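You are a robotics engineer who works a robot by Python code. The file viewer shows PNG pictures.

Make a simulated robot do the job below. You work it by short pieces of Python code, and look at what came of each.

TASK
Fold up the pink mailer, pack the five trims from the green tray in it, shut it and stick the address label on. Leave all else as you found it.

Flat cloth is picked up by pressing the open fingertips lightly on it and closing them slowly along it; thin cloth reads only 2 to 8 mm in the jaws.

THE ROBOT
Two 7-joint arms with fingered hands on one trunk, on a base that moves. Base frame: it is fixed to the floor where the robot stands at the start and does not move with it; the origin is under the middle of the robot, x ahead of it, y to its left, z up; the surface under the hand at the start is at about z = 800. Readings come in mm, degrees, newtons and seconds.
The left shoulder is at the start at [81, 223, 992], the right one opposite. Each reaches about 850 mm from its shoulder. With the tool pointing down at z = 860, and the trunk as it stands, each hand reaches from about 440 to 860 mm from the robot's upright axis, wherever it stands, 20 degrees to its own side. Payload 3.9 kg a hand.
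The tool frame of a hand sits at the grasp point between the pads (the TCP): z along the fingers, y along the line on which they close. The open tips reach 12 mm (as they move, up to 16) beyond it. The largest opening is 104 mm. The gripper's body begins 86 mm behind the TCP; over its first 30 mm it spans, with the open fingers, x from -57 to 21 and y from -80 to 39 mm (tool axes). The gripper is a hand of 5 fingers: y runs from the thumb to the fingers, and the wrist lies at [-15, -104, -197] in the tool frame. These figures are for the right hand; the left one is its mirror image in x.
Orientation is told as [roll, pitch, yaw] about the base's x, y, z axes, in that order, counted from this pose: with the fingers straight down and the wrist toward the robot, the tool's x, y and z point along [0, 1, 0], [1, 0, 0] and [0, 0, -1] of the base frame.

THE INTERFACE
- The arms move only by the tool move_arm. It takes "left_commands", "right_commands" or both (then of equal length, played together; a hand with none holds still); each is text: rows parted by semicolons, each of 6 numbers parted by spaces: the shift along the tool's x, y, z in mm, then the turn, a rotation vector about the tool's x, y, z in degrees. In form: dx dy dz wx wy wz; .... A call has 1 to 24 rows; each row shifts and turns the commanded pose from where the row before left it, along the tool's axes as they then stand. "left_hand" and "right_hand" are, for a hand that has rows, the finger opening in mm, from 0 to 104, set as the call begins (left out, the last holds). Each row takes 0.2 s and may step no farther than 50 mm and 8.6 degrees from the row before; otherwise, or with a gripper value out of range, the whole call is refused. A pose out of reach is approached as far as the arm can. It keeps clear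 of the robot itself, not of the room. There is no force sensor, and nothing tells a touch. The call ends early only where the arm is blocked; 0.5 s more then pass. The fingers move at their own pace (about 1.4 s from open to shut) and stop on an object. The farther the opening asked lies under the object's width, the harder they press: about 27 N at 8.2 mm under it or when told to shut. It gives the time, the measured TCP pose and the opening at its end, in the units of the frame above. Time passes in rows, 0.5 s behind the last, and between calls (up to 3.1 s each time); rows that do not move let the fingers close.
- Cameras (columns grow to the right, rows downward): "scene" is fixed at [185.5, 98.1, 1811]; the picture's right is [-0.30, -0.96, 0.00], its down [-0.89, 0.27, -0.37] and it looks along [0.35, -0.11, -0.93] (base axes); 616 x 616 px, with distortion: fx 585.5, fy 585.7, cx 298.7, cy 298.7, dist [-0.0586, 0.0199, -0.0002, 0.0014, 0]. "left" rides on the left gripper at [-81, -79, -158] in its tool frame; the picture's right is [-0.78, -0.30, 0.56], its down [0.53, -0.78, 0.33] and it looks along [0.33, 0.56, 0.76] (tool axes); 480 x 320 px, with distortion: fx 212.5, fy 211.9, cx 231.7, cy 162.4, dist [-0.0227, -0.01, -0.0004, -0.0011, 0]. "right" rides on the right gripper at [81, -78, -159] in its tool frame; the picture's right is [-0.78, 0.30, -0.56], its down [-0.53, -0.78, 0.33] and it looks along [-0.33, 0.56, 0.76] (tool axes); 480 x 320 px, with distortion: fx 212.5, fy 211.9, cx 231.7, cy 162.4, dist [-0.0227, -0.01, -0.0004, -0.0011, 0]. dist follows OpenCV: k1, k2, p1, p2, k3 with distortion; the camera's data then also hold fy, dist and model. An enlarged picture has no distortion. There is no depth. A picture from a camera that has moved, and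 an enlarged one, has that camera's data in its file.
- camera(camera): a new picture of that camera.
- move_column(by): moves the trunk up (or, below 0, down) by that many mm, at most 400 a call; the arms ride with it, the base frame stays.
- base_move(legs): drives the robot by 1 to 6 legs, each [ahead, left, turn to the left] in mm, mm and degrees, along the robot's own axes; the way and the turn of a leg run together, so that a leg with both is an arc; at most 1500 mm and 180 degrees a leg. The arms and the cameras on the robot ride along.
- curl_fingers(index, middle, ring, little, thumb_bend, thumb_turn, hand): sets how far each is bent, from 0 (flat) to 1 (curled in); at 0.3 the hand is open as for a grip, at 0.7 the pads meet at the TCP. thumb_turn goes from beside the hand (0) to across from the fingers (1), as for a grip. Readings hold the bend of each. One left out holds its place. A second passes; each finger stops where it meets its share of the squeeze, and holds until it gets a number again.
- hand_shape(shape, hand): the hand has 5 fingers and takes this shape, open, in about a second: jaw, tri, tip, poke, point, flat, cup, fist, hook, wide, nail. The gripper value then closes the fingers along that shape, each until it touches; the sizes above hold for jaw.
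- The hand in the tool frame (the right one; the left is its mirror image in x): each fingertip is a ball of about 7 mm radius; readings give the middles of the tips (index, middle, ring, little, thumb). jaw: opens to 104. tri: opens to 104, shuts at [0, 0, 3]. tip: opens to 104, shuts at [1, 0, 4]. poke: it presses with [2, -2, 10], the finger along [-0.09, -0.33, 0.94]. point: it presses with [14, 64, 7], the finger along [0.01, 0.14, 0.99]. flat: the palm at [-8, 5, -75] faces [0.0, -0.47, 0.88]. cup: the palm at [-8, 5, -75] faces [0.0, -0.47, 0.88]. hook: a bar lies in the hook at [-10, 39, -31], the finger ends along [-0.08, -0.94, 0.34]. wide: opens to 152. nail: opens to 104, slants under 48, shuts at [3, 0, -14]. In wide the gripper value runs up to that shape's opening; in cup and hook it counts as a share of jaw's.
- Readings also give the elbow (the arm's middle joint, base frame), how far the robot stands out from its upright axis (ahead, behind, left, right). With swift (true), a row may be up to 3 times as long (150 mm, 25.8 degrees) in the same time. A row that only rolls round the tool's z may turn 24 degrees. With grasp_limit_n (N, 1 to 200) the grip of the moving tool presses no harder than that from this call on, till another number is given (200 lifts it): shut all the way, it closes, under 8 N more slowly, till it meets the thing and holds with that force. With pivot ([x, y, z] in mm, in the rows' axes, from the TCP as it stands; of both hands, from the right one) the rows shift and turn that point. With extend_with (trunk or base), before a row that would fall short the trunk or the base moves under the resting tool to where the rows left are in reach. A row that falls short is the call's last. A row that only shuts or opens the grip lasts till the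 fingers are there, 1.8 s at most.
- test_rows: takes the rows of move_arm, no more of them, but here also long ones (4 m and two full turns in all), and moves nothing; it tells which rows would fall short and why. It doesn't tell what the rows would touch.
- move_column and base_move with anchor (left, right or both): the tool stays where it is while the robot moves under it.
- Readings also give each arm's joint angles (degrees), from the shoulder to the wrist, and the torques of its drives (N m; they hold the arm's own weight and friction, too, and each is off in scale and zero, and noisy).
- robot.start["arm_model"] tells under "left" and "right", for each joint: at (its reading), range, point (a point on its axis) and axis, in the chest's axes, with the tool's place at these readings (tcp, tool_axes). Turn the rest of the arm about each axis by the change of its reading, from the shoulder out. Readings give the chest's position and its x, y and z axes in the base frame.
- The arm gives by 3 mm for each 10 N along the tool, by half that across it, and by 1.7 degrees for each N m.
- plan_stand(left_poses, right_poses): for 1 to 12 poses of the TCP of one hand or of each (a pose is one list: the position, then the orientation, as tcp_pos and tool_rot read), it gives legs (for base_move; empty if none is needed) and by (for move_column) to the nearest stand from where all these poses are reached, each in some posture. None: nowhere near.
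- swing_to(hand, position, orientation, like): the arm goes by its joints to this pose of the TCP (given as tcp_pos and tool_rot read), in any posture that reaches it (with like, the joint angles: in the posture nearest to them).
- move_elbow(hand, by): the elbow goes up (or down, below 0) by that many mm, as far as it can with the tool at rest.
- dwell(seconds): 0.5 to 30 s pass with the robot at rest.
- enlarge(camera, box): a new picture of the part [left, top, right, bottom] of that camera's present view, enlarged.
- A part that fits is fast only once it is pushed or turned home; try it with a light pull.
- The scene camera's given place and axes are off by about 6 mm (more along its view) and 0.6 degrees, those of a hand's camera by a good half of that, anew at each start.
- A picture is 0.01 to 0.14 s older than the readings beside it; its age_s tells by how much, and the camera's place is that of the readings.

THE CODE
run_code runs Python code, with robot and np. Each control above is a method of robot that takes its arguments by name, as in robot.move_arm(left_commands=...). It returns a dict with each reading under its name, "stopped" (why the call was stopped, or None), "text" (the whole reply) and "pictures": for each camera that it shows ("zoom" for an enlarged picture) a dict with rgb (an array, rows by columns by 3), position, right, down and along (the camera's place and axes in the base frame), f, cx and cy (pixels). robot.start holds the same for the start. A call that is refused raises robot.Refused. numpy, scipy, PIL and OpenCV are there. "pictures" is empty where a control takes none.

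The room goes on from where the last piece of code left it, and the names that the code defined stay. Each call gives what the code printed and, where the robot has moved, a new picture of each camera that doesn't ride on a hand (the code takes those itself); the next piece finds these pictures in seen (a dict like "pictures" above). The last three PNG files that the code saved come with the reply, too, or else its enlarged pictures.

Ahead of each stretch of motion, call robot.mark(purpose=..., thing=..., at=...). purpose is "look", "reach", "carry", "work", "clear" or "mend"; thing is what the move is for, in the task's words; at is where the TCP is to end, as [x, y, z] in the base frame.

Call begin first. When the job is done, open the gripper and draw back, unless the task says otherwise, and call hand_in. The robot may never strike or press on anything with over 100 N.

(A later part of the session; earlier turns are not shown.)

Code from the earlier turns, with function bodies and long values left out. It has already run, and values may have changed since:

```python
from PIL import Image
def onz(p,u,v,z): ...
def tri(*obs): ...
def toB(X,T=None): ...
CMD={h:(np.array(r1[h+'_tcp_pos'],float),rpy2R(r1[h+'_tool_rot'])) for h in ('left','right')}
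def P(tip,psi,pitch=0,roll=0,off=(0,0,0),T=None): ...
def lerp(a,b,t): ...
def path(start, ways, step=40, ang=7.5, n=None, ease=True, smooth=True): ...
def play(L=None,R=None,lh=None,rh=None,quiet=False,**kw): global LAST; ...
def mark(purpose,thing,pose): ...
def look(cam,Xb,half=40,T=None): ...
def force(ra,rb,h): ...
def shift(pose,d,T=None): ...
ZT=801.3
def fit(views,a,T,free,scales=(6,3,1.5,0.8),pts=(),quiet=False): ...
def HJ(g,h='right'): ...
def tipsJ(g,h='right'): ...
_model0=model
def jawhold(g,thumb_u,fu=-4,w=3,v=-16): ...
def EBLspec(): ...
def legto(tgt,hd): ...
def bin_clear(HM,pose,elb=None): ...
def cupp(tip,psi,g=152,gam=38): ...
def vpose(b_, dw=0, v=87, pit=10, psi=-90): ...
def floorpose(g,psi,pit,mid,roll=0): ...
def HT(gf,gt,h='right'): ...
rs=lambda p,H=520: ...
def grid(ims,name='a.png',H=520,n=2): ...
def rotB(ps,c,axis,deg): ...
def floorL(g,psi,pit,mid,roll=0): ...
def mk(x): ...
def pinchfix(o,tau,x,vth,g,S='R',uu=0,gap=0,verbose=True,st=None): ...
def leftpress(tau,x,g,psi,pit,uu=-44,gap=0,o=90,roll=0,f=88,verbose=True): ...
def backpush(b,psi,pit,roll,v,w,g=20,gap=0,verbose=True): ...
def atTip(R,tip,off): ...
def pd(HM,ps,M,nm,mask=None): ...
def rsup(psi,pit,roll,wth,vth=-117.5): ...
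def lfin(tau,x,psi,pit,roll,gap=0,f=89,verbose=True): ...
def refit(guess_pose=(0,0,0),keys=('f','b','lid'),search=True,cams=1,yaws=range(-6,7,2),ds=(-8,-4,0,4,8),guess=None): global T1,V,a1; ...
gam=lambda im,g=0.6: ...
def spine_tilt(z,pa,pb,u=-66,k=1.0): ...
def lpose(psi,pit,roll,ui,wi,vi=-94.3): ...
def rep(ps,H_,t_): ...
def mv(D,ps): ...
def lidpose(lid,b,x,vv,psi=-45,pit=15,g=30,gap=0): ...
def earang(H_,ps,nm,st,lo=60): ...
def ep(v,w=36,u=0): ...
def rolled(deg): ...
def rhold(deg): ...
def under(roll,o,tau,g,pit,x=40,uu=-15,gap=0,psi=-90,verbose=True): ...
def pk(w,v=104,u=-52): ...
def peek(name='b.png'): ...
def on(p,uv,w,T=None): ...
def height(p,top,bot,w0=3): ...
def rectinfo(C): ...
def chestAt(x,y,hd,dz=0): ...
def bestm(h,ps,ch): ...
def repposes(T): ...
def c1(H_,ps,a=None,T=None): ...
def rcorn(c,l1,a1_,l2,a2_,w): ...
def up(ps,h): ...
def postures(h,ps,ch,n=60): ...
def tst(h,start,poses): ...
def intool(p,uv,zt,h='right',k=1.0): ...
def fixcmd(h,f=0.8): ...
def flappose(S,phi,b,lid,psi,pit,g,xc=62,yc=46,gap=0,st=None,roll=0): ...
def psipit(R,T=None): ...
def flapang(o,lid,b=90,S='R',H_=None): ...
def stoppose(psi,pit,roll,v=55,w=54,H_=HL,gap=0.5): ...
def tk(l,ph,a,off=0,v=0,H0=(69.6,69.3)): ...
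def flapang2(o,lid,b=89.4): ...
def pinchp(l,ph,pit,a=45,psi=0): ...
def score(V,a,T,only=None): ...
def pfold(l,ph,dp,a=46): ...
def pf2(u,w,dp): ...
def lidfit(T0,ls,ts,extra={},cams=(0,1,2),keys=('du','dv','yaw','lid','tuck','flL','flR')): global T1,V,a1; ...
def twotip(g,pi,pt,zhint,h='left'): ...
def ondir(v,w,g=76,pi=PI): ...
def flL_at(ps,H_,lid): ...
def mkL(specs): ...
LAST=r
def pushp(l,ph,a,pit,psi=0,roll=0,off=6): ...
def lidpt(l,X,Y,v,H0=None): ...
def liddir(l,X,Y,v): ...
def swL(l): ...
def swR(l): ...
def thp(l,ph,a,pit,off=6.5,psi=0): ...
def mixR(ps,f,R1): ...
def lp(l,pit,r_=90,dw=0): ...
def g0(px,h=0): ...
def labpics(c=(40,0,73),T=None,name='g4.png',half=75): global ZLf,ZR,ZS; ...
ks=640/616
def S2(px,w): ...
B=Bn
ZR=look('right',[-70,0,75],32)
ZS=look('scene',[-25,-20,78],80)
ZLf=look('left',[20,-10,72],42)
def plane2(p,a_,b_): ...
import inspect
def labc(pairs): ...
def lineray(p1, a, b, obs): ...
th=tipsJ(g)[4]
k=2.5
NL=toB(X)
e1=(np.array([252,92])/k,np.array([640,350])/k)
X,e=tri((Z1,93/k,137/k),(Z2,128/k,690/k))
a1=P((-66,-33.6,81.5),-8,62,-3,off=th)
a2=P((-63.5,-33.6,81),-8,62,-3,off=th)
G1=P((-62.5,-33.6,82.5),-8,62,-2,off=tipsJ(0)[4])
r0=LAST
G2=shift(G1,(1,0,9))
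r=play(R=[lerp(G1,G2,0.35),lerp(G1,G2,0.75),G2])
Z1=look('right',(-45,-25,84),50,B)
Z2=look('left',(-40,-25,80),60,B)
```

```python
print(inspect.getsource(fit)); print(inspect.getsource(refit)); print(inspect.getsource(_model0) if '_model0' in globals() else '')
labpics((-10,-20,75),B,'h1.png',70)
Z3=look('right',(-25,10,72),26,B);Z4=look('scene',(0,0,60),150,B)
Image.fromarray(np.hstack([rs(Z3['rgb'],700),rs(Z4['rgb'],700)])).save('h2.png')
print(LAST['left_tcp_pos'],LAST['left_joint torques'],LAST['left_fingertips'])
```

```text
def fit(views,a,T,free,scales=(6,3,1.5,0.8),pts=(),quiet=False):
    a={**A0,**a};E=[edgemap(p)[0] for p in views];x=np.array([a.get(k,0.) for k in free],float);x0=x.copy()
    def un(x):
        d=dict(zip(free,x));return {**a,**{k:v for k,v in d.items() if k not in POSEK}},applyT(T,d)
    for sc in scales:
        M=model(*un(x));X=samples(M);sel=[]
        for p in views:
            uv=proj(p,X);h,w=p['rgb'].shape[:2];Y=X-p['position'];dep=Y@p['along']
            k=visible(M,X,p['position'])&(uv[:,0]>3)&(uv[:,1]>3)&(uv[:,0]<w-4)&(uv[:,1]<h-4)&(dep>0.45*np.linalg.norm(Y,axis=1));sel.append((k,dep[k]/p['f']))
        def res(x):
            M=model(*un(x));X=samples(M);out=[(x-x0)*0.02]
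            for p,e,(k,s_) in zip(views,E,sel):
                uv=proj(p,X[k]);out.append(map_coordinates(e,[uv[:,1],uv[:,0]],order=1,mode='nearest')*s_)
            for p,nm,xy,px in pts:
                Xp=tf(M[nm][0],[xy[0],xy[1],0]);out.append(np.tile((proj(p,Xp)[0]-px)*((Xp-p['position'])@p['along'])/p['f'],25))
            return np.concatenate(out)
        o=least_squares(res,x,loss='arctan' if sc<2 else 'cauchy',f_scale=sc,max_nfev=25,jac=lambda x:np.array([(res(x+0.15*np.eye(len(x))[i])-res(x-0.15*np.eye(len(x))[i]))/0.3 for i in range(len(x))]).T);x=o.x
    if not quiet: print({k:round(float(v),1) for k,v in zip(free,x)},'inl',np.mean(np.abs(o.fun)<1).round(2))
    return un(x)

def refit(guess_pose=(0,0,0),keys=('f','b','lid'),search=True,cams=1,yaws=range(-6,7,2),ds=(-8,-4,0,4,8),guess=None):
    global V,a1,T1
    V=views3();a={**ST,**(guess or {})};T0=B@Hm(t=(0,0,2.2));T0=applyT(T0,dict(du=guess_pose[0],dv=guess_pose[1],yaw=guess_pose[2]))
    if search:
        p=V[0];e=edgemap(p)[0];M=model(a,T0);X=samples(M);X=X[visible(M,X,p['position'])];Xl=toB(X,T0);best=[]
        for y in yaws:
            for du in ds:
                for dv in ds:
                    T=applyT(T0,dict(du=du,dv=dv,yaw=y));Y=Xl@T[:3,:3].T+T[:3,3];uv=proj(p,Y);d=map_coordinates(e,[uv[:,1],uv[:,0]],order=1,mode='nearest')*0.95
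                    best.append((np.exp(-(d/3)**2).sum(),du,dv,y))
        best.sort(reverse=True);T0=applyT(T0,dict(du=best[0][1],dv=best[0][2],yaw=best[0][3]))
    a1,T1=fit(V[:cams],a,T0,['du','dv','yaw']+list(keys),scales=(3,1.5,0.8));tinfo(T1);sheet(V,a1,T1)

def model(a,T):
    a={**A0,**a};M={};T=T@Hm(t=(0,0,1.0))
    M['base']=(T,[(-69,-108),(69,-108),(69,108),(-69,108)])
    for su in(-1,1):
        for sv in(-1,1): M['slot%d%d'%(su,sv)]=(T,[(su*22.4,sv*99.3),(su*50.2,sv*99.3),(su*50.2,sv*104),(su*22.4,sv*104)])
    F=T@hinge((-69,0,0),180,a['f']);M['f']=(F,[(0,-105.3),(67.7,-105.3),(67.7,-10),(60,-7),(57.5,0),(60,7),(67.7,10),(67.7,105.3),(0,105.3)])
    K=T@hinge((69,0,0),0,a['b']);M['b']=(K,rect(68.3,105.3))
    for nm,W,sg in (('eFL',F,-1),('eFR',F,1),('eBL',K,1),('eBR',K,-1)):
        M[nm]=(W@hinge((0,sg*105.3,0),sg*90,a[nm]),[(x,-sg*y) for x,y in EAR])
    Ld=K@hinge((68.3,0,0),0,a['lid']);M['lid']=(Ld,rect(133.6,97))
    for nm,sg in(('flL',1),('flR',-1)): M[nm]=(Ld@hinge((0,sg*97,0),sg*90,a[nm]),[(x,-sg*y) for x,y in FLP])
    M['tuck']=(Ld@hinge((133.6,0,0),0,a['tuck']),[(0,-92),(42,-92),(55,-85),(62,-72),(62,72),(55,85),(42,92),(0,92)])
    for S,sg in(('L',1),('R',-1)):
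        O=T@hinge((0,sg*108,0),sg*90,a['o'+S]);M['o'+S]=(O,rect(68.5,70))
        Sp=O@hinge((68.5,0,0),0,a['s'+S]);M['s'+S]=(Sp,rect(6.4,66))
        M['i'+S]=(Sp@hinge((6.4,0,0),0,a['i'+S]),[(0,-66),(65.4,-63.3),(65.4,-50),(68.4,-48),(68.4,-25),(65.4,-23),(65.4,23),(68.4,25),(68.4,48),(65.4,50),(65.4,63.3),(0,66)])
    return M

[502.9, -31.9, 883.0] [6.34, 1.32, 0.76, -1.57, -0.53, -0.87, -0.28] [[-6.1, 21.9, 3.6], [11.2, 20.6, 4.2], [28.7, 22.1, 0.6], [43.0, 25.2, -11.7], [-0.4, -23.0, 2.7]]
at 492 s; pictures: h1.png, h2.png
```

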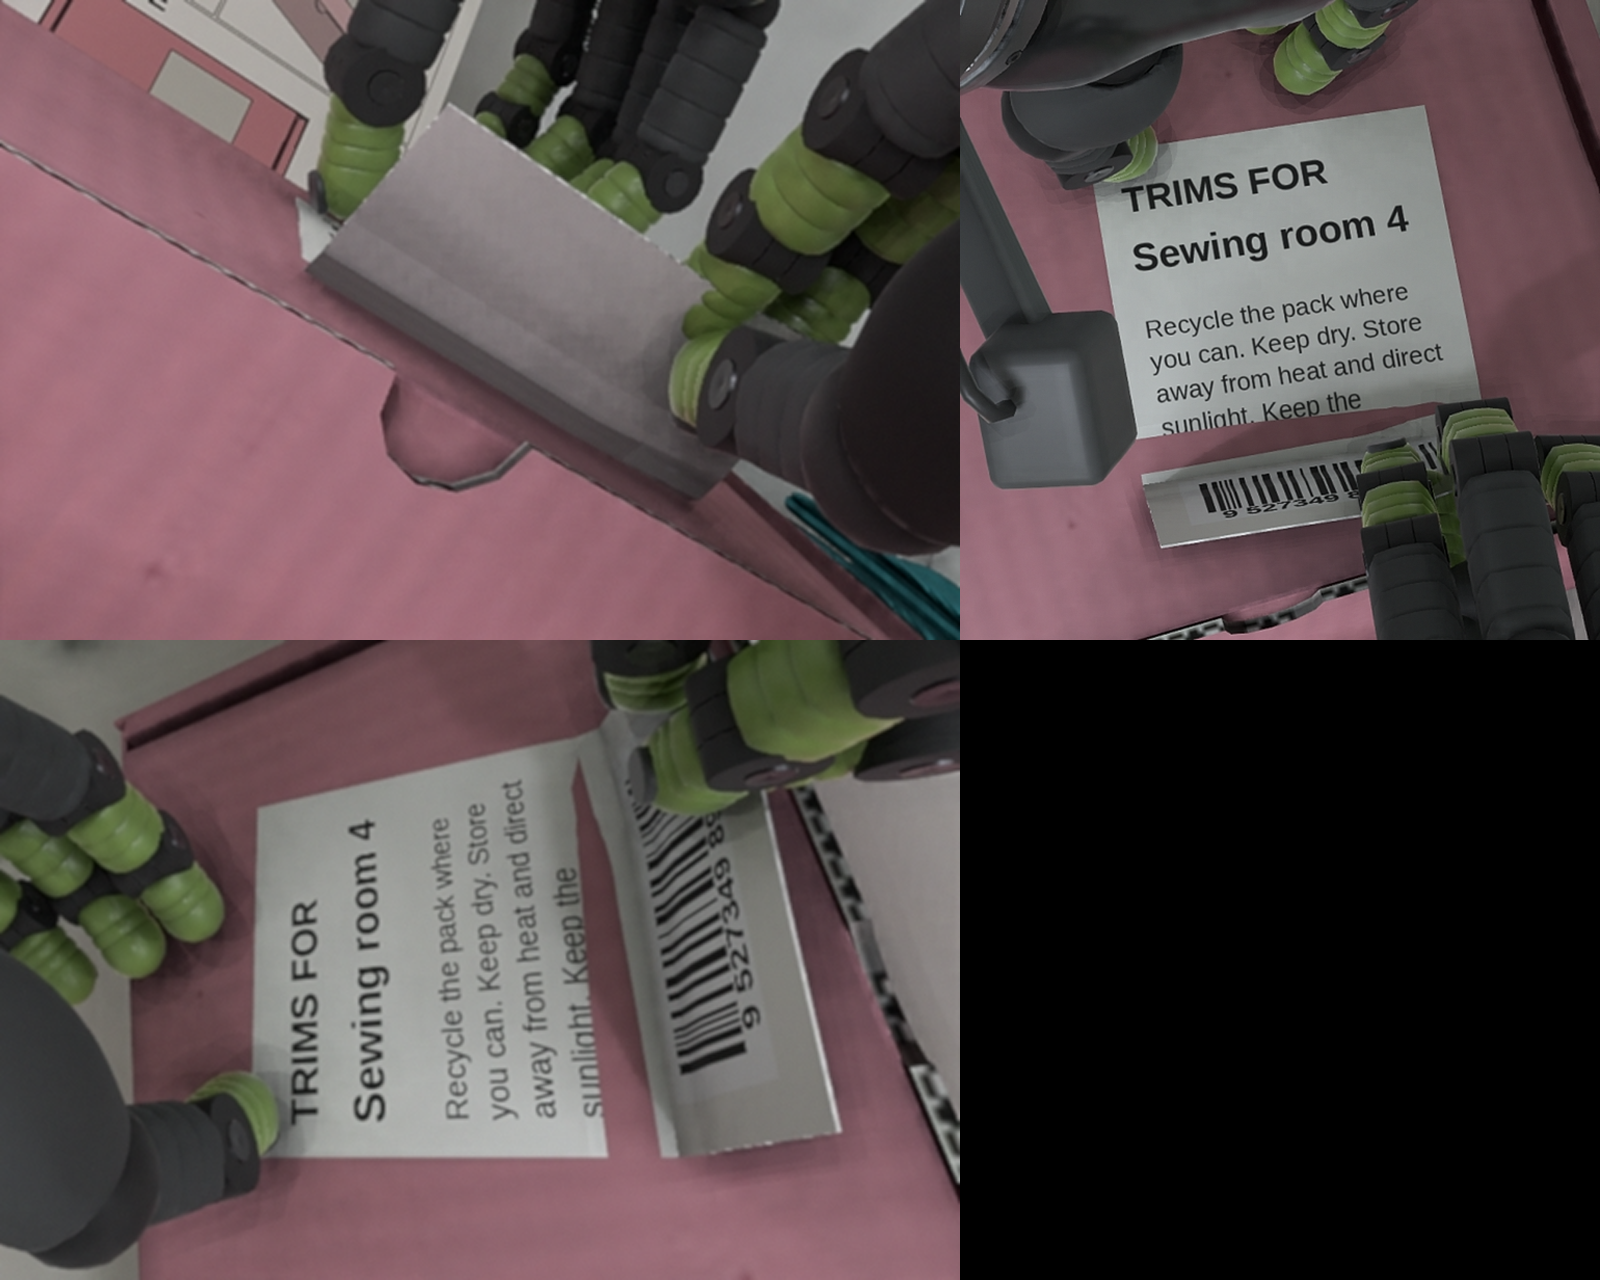

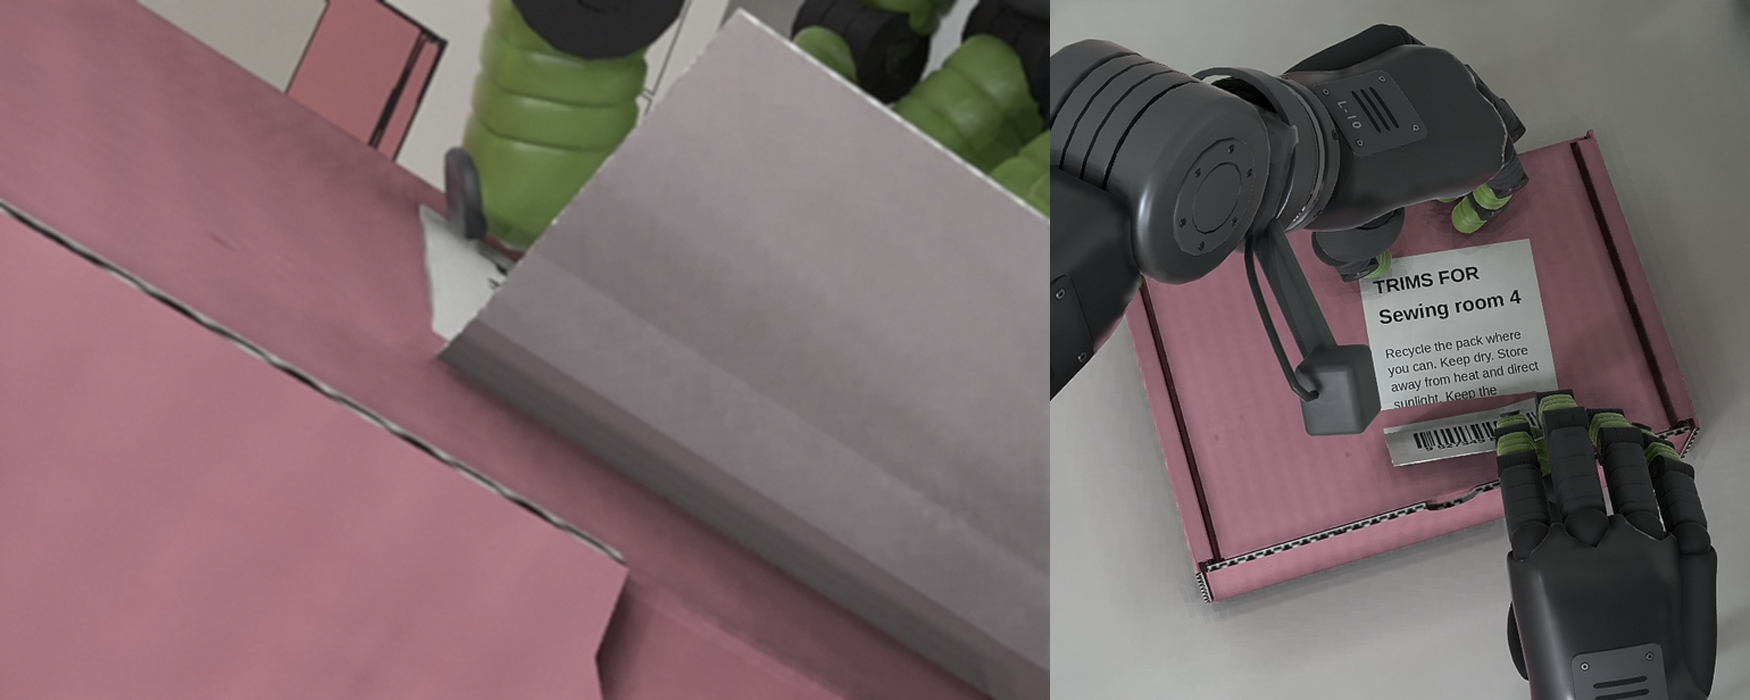

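```python
def sph(h,g,pose):
    c,r_,nm=HJ(g,h);return toB(pose[0]+c@pose[1].T),r_,nm
def hclear(pl,gl,pr,gr):
    a,ra,na=sph('left',gl,pl);b,rb,nb=sph('right',gr,pr)
    D=np.linalg.norm(a[:,None]-b[None],axis=2)-ra[:,None]-rb[None];i,j=np.unravel_index(D.argmin(),D.shape);return D.min(),na[i],nb[j]
# label sweep (points), in stuck frame
yw=np.radians(-8.3);eu=np.array([np.cos(yw),np.sin(yw),0]);ev=np.array([-np.sin(yw),np.cos(yw),0]);ez=np.array([0,0,1.])
FLc=np.array([43,8,69.5]);H2L=FLc-38*eu;H1L=FLc-76*eu
def labpts(a_far,a_mid,a_near):
    pts=[];o=FLc.copy()
    for a in (a_far,a_mid,a_near):
        d=-eu*np.cos(np.radians(a))+ez*np.sin(np.radians(a))
        for s in np.linspace(0,38,6):
            for t in np.linspace(0,76,9): pts.append(o+d*s-ev*t)
        o=o+d*38
    return np.array(pts),o-d*9-ev*57
stages=[(0,0,45),(0,0,65),(0,30,55),(0,60,60),(25,45,45)]
LP=np.vstack([labpts(*s)[0] for s in stages]);print([labpts(*s)[1] for s in stages])
RP=[P(labpts(*s)[1],-8,pt,0,off=(0,0,3.5)) for s,pt in zip(stages,(62,45,45,42,45))]
res=[]
for psi in (10,0,-15,-30,-45,-60,-76):
  for g in (14,30):
    best=None
    for u in range(-40,31,5):
        for v in range(25,76,3):
            pl=P((u,v,80),psi,2);a,ra,na=sph('left',g,pl)
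            tp=toB(pl[0]+tipsJ(g,'left')[[0,1,4]]@pl[1].T)
            if tp[:,0].min()<-56: continue
            cu,cv=(0.3*tp[0]+0.3*tp[1]+0.4*tp[2])[:2];F=min(30*(68-cu)/110,(30*(113-cv)+200)/143)
            if best and F<=best[0]: continue
            dl=(np.linalg.norm(a[:,None]-LP[None],axis=2)-ra[:,None]).min()
            if dl<5: continue
            dh=min(hclear(pl,g,pr,0)[0] for pr in RP)
            if dh<8: continue
            best=(F,u,v,dl,dh)
    print(psi,g,np.round(best,1) if best else None)
```

```text
[array([-60.72, -34.47,  90.01]), array([-52.56, -35.66,  95.78]), array([-51.85, -35.77, 112.26]), array([-35.98, -38.08, 127.52]), array([-46.19, -36.59, 132.94])]
10 14 [ 15.7 -40.   43.    7.1  15.3]
10 30 [ 15.  -30.   46.    7.4  14.3]
0 14 [ 17.  -40.   37.    6.   11.8]
0 30 [ 17.  -30.   37.    5.1  14.2]
-15 14 [17.2 -5.  37.   5.7 14.7]
-15 30 [17.3 -5.  37.   5.8 14.7]
-30 14 [16.4  5.  40.   5.4 25.5]
-30 30 [16.2  0.  43.   5.4 27.5]
-45 14 [15.  10.  46.   6.5 52.6]
-45 30 [15.2  5.  49.   5.6 53.3]
-60 14 [14.5 10.  52.   6.4 53.4]
-60 30 [14.2 10.  55.   5.4 55.9]
-76 14 [13.9 15.  55.   7.4 53.9]
-76 30 [13.1 10.  61.   5.5 54.2]
at 492 s; pictures: none, as the robot has not moved
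```

```python
HL=P((0,45,80),-30,3);HLp=P((0,45,68),-30,3)
l0=CMD['left']
ways=[shift(l0,(0,0,20)),P((24,18,100),-52,3),shift(HL,(0,0,10)),HL]
psL=path(l0,ways,step=22,ang=7.5)
psL=psL+[lerp(HL,HLp,0.5),HLp]
G1b=shift(G1,(0,0,1.5))
psR=[lerp(G2,G1b,0.6),G1b]
print(len(psL),tst('left',l0,psL))
LP0=labpts(0,0,55)[0]
for p_ in psL:
    a,ra,na=sph('left',30,p_);print(toB(p_[0]),round((np.linalg.norm(a[:,None]-LP0[None,-54:],axis=2)-ra[:,None]).min(),1),hclear(p_,30,G1b,0))
```

```text
11 every row is in reach
[ 43.84 -17.96  83.78] 62.7 (np.float64(77.63237981188), 'thenar', 'idx2')
[ 39.77 -10.59  93.68] 60.3 (np.float64(76.94947942519747), 'thenar', 'idx2')
[33.93 -0.01 96.02] 53.4 (np.float64(74.83284086994055), 'thenar', 'idx2')
[28.1  10.57 98.36] 48.0 (np.float64(74.23437953196725), 'thenar', 'idx2')
[21.73 20.32 98.77] 43.4 (np.float64(73.09879998818103), 'thenar', 'idx2')
[14.5  28.68 96.04] 38.4 (np.float64(70.68775796675956), 'thenar', 'idx2')
[ 7.18 36.92 92.99] 35.2 (np.float64(69.14645733558471), 'thenar', 'idx2')
[ 0.81 44.09 87.53] 33.7 (np.float64(67.65394593822558), 'thenar', 'idx1')
[ 0. 45. 80.] 33.0 (np.float64(67.1285827480213), 'thenar', 'idx1')
[ 0. 45. 74.] 32.5 (np.float64(66.33997923391546), 'thenar', 'idx1')
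[ 0. 45. 68.] 32.3 (np.float64(61.92070463322982), 'cam', 'palm')
at 492 s; pictures: scene
```

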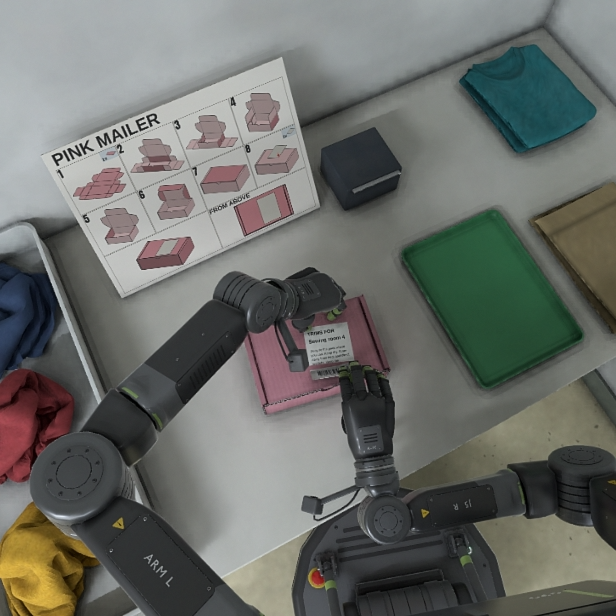

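```python
mark('mend','address label',HLp)
r=play(L=psL[:8],R=psR);rfree=r
labpics((-10,-10,75),B,'h1.png',90)
```

```text
t 494.6 stopped None
  left tcpB [ 0.91 44.79 87.1 ] err [ 0.1   0.69 -0.43] [-0.1  -0.17  0.02] gap 28.9 idx [16.97 28.47 84.73] mid [24.52 44.09 84.06] thb [-19.45  56.3   82.59] 
    q [81.3, 58.3, -99.6, 118.2, 43.1, -48.4, 55.3] tq [13.05, 1.31, 6.98, -0.19, -0.33, 0.37, -0.08]
  right tcpB [-61.39 -33.68  91.8 ] err [-0.02 -0.22 -0.67] [ 0.07 -0.07 -0.1 ] gap 0.0 idx [-55.3  -28.34  93.21] mid [-58.06 -45.15  95.45] thb [-61.65 -34.3   84.44] 
    q [30.7, 2.2, -90.0, 93.6, -70.0, -91.2, 86.7] tq [9.66, -5.59, 3.71, 5.65, -1.26, -0.1, -0.02]
at 495 s; pictures: scene, h1.png
```

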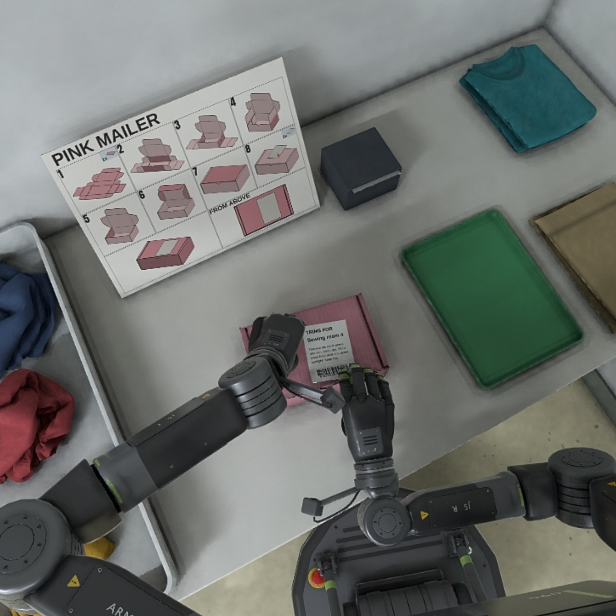

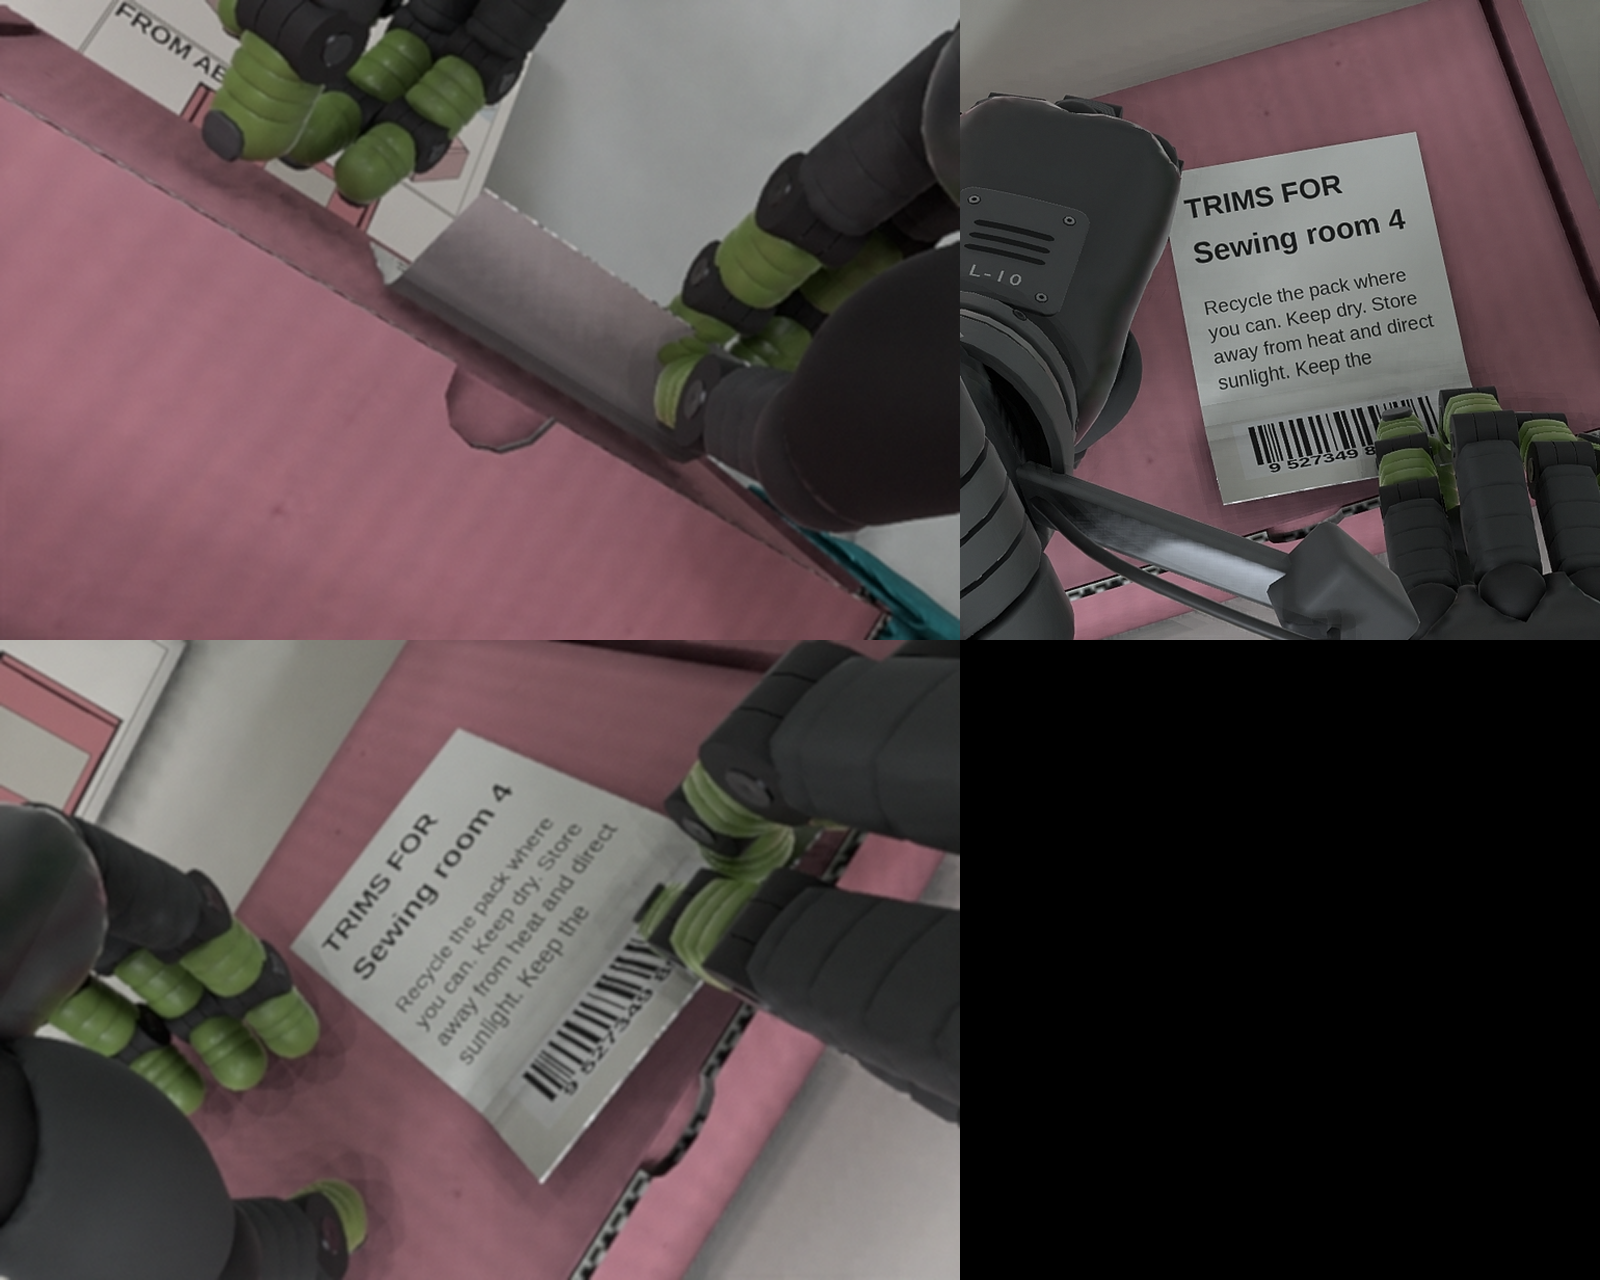

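```python
def T3(r_=None,s_=None,l_=None):
    o=[]
    if r_: o.append((ZR,r_[0]/2,r_[1]/2))
    if s_: o.append((ZS,(s_[0]-960)/ks,s_[1]/ks))
    if l_: o.append((ZLf,l_[0]/2,(l_[1]-640)/2))
    X,e=tri(*o);return toB(X),e
print('FL',T3((370,246),None,(290,950)))
print('FR',T3(None,(1416,132),(460,729)))
print('NL',T3((488,190),(1224,504),(542,1185)))
print('H1L',T3((385,287),None,(484,1113)))
Z3=look('right',(-15,10,72),26,B);Z4=look('left',(-5,-15,70),62,B)
Image.fromarray(np.vstack([rs(Z3['rgb'],800),rs(Z4['rgb'],800)])).save('h2.png')
print(LAST['right_fingertips'])
```

```text
FL (array([44.85,  9.59, 70.93]), [0.4, 0.4])
FR (array([ 33.59, -64.18,  74.28]), [0.4, 0.4])
NL (array([-60.19,  22.39,  97.26]), [0.6, 1.1, 0.7])
H1L (array([-30.27,  18.26,  71.02]), [0.4, 0.4])
[[6.1, 3.9, 3.9], [-11.0, 5.2, 2.8], [-26.6, 0.3, 0.0], [-41.7, 2.0, -11.9], [-0.4, -6.6, 3.3]]
at 495 s; pictures: h2.png
```

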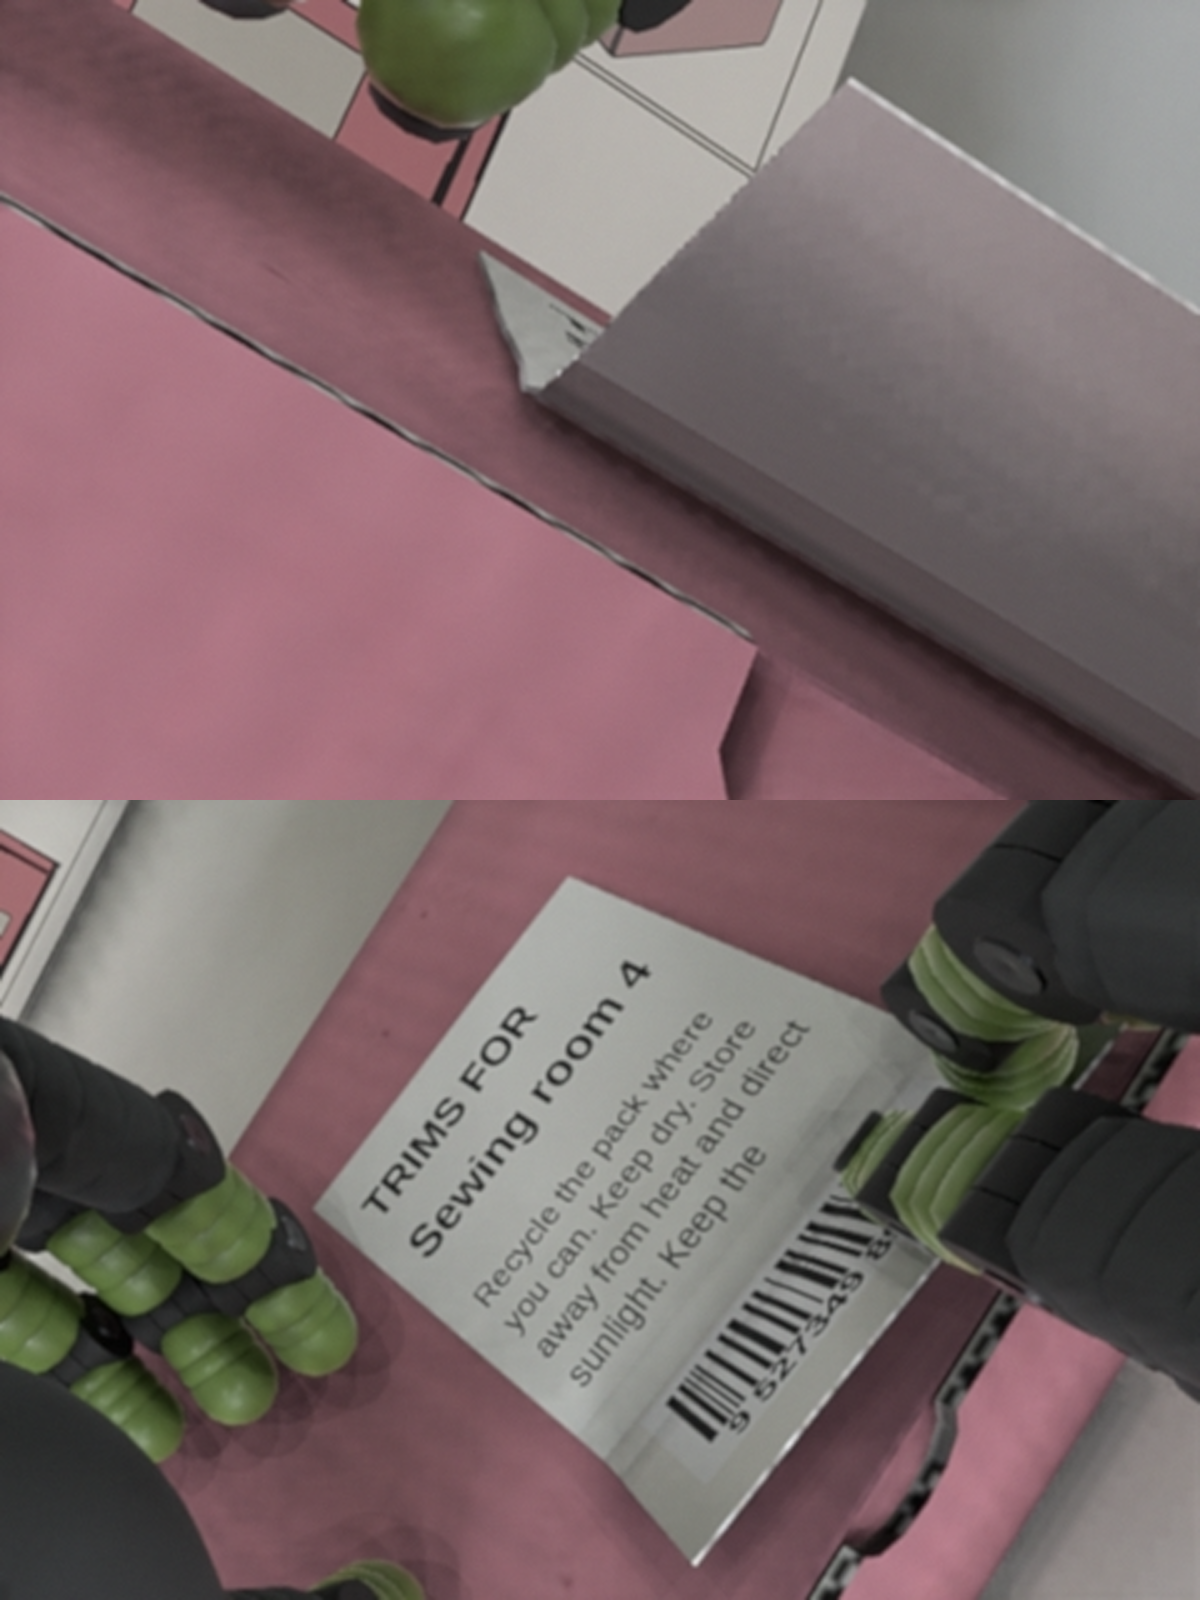

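```python
HLp=P((0,45,70),-30,3)
pin=toB(G1b[0]+G1b[1]@np.array([0,0,3.5]));print(pin)
K1=P(pin+[2,0,9],-8,55,-1,off=(0,0,3.5))
mark('mend','address label',K1)
r=play(L=[HL,lerp(HL,HLp,0.55),HLp,HLp,HLp,HLp],R=[G1b,G1b,G1b,lerp(G1b,K1,0.35),lerp(G1b,K1,0.75),K1],grasp_limit_n=20)
print('FL',force(rfree,r,'left'),'FR',force(rfree,r,'right'),r['right_fingertips'])
labpics((-15,-10,80),B,'h1.png',80)
```

```text
[-58.31 -33.95  90.82]
t 496.2 stopped None
  left tcpB [-0.8  44.97 80.  ] err [-0.8  -0.03 10.  ] [-0.07  0.27 -0.19] gap 30.7 idx [15.19 28.6  77.5 ] mid [22.79 44.19 76.77] thb [-20.28  57.1   76.27] 
    q [80.2, 58.0, -99.7, 117.4, 42.6, -47.7, 55.1] tq [4.75, 1.32, 1.11, -1.39, 0.27, -0.4, -0.21]
  right tcpB [-59.28 -33.96 101.8 ] err [-0.14 -0.45 -0.03] [-0.14 -0.4  -0.34] gap 0.0 idx [-51.97 -27.75 102.04] mid [-54.87 -45.9  103.64] thb [-59.3  -33.66  96.25] 
    q [30.5, 1.8, -86.1, 98.4, -63.2, -90.6, 81.3] tq [9.87, -6.37, 2.91, 6.79, -1.22, 0.74, 0.06]
FL [-2.49  2.53 18.29] FR [ 0.22 -3.41 -0.54] [[7.2, 3.9, 5.0], [-11.2, 4.8, 4.1], [-26.6, 0.3, 0.0], [-41.7, 2.0, -11.9], [0.4, -4.6, 3.1]]
at 496 s; pictures: scene, h1.png
```

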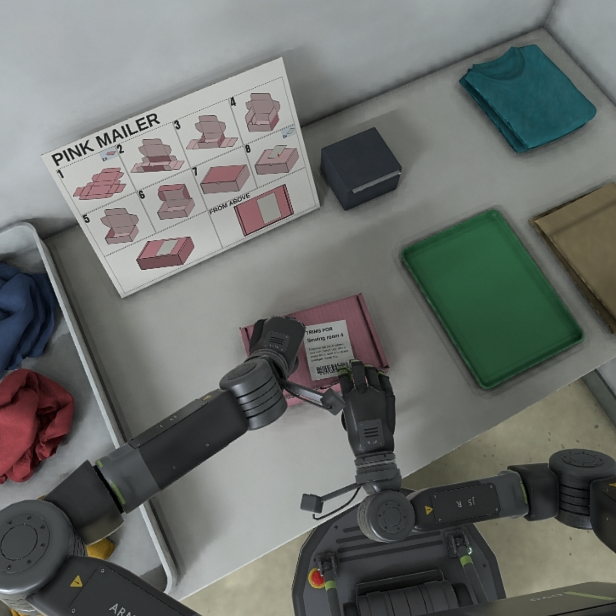

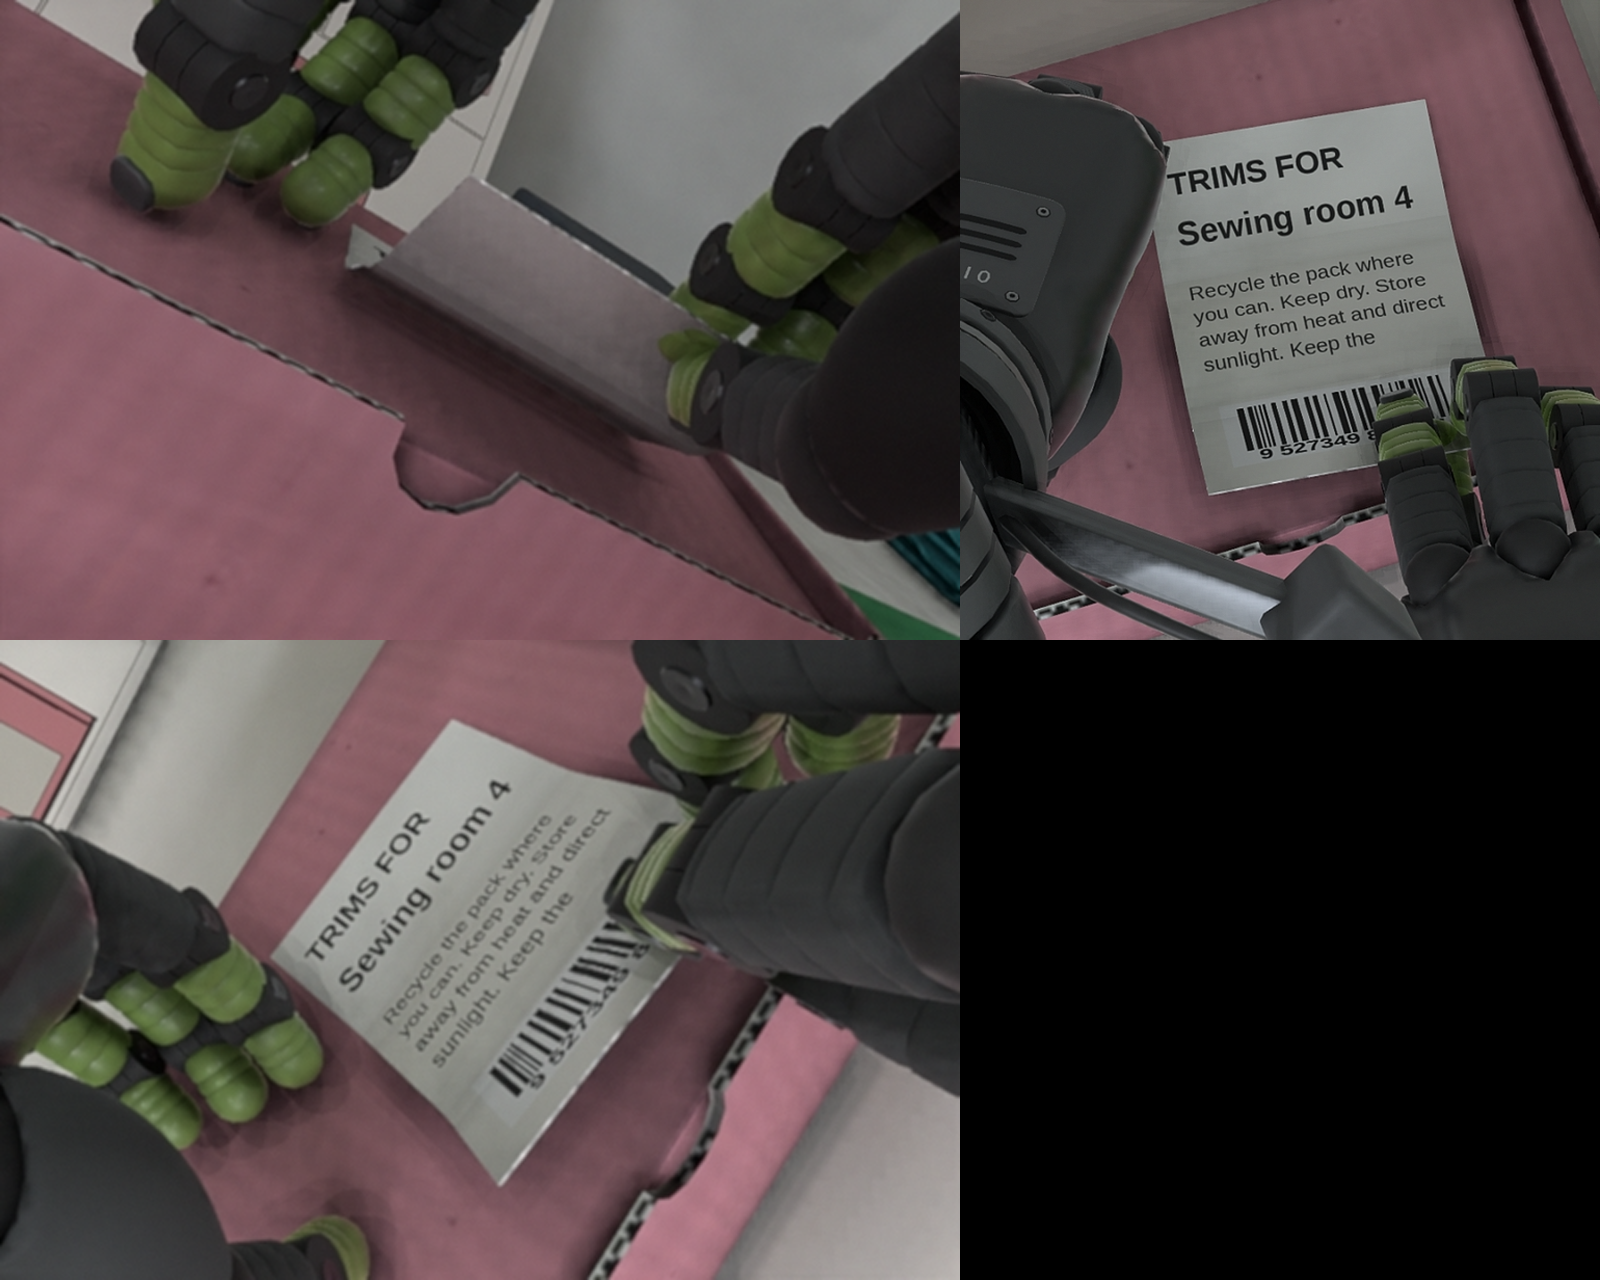

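```python
K2=P((-44,-35.5,130),-8,50,-1,off=(0,0,3.5))
mark('mend','address label',K2)
ps=path(K1,[K2],step=8,ang=5)
r=play(R=ps)
print('FL',force(rfree,r,'left'),'FR',force(rfree,r,'right'),r['right_fingertips'])
labpics((-5,-15,90),B,'h1.png',80)
```

```text
t 498.0 stopped None
  right tcpB [-48.58 -34.47 130.9 ] err [-1.93  0.62 -1.35] [ 0.21 -0.14 -0.  ] gap 0.0 idx [-41.3  -28.22 130.59] mid [-43.97 -46.41 132.1 ] thb [-49.1  -34.06 125.38] 
    q [33.1, 0.6, -81.3, 104.5, -54.9, -91.7, 73.0] tq [10.87, -5.83, 3.67, 5.37, -1.26, 0.49, 0.07]
FL [-3.77  4.97 20.33] FR [-3.84 -2.24  0.02] [[7.2, 3.9, 5.0], [-11.2, 4.8, 4.1], [-26.6, 0.3, 0.0], [-41.7, 2.0, -11.9], [0.4, -4.6, 3.1]]
at 498 s; pictures: scene, h1.png
```

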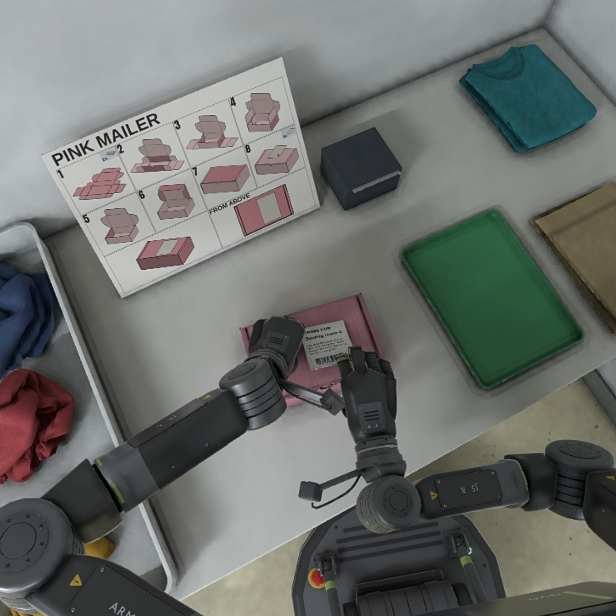

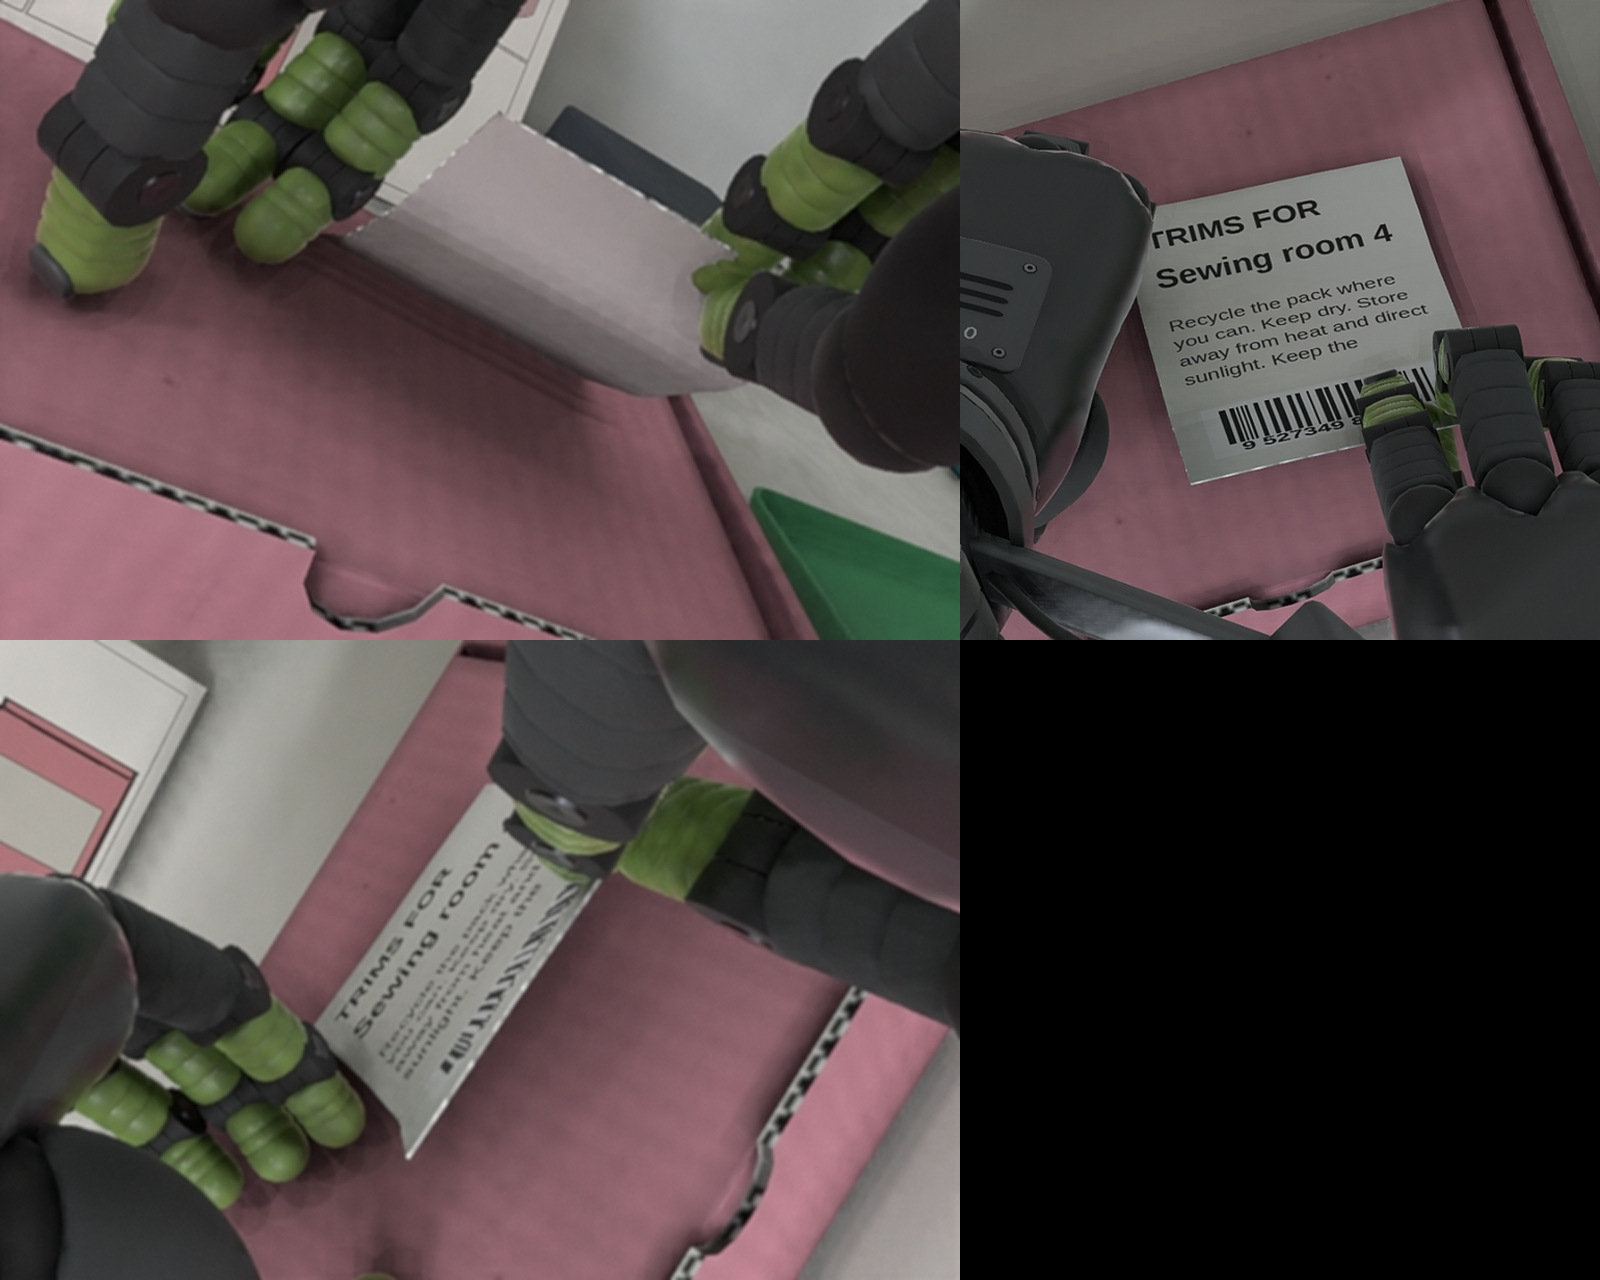

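```python
FRm,e=T3(None,(1399,157),(493,784));print('FR',FRm,e)
NLm,e=T3((500,113),(1191,484),(409,1159));print('NL',NLm,e)
print('FL on lid',toB(onz(ZLf,313/2,(1023-640)/2,ZT+70)),'FR on lid',toB(onz(ZLf,493/2,(784-640)/2,ZT+70)),toB(onz(ZS,(1399-960)/ks,157/ks,ZT+70)))
Z3=look('right',(10,-15,85),42,B);Z4=look('left',(20,-20,75),52,B)
Image.fromarray(np.vstack([rs(Z3['rgb'],800),rs(Z4['rgb'],800)])).save('h2.png')
```

```text
FR [ 34.03 -60.63  72.95] [0.9, 0.9]
NL [-50.03  22.41 136.89] [0.9, 1.0, 0.5]
FL on lid [44.37 12.42 70.  ] FR on lid [ 36.39 -62.86  70.  ] [ 35.4  -60.34  70.  ]
at 498 s; pictures: h2.png
```

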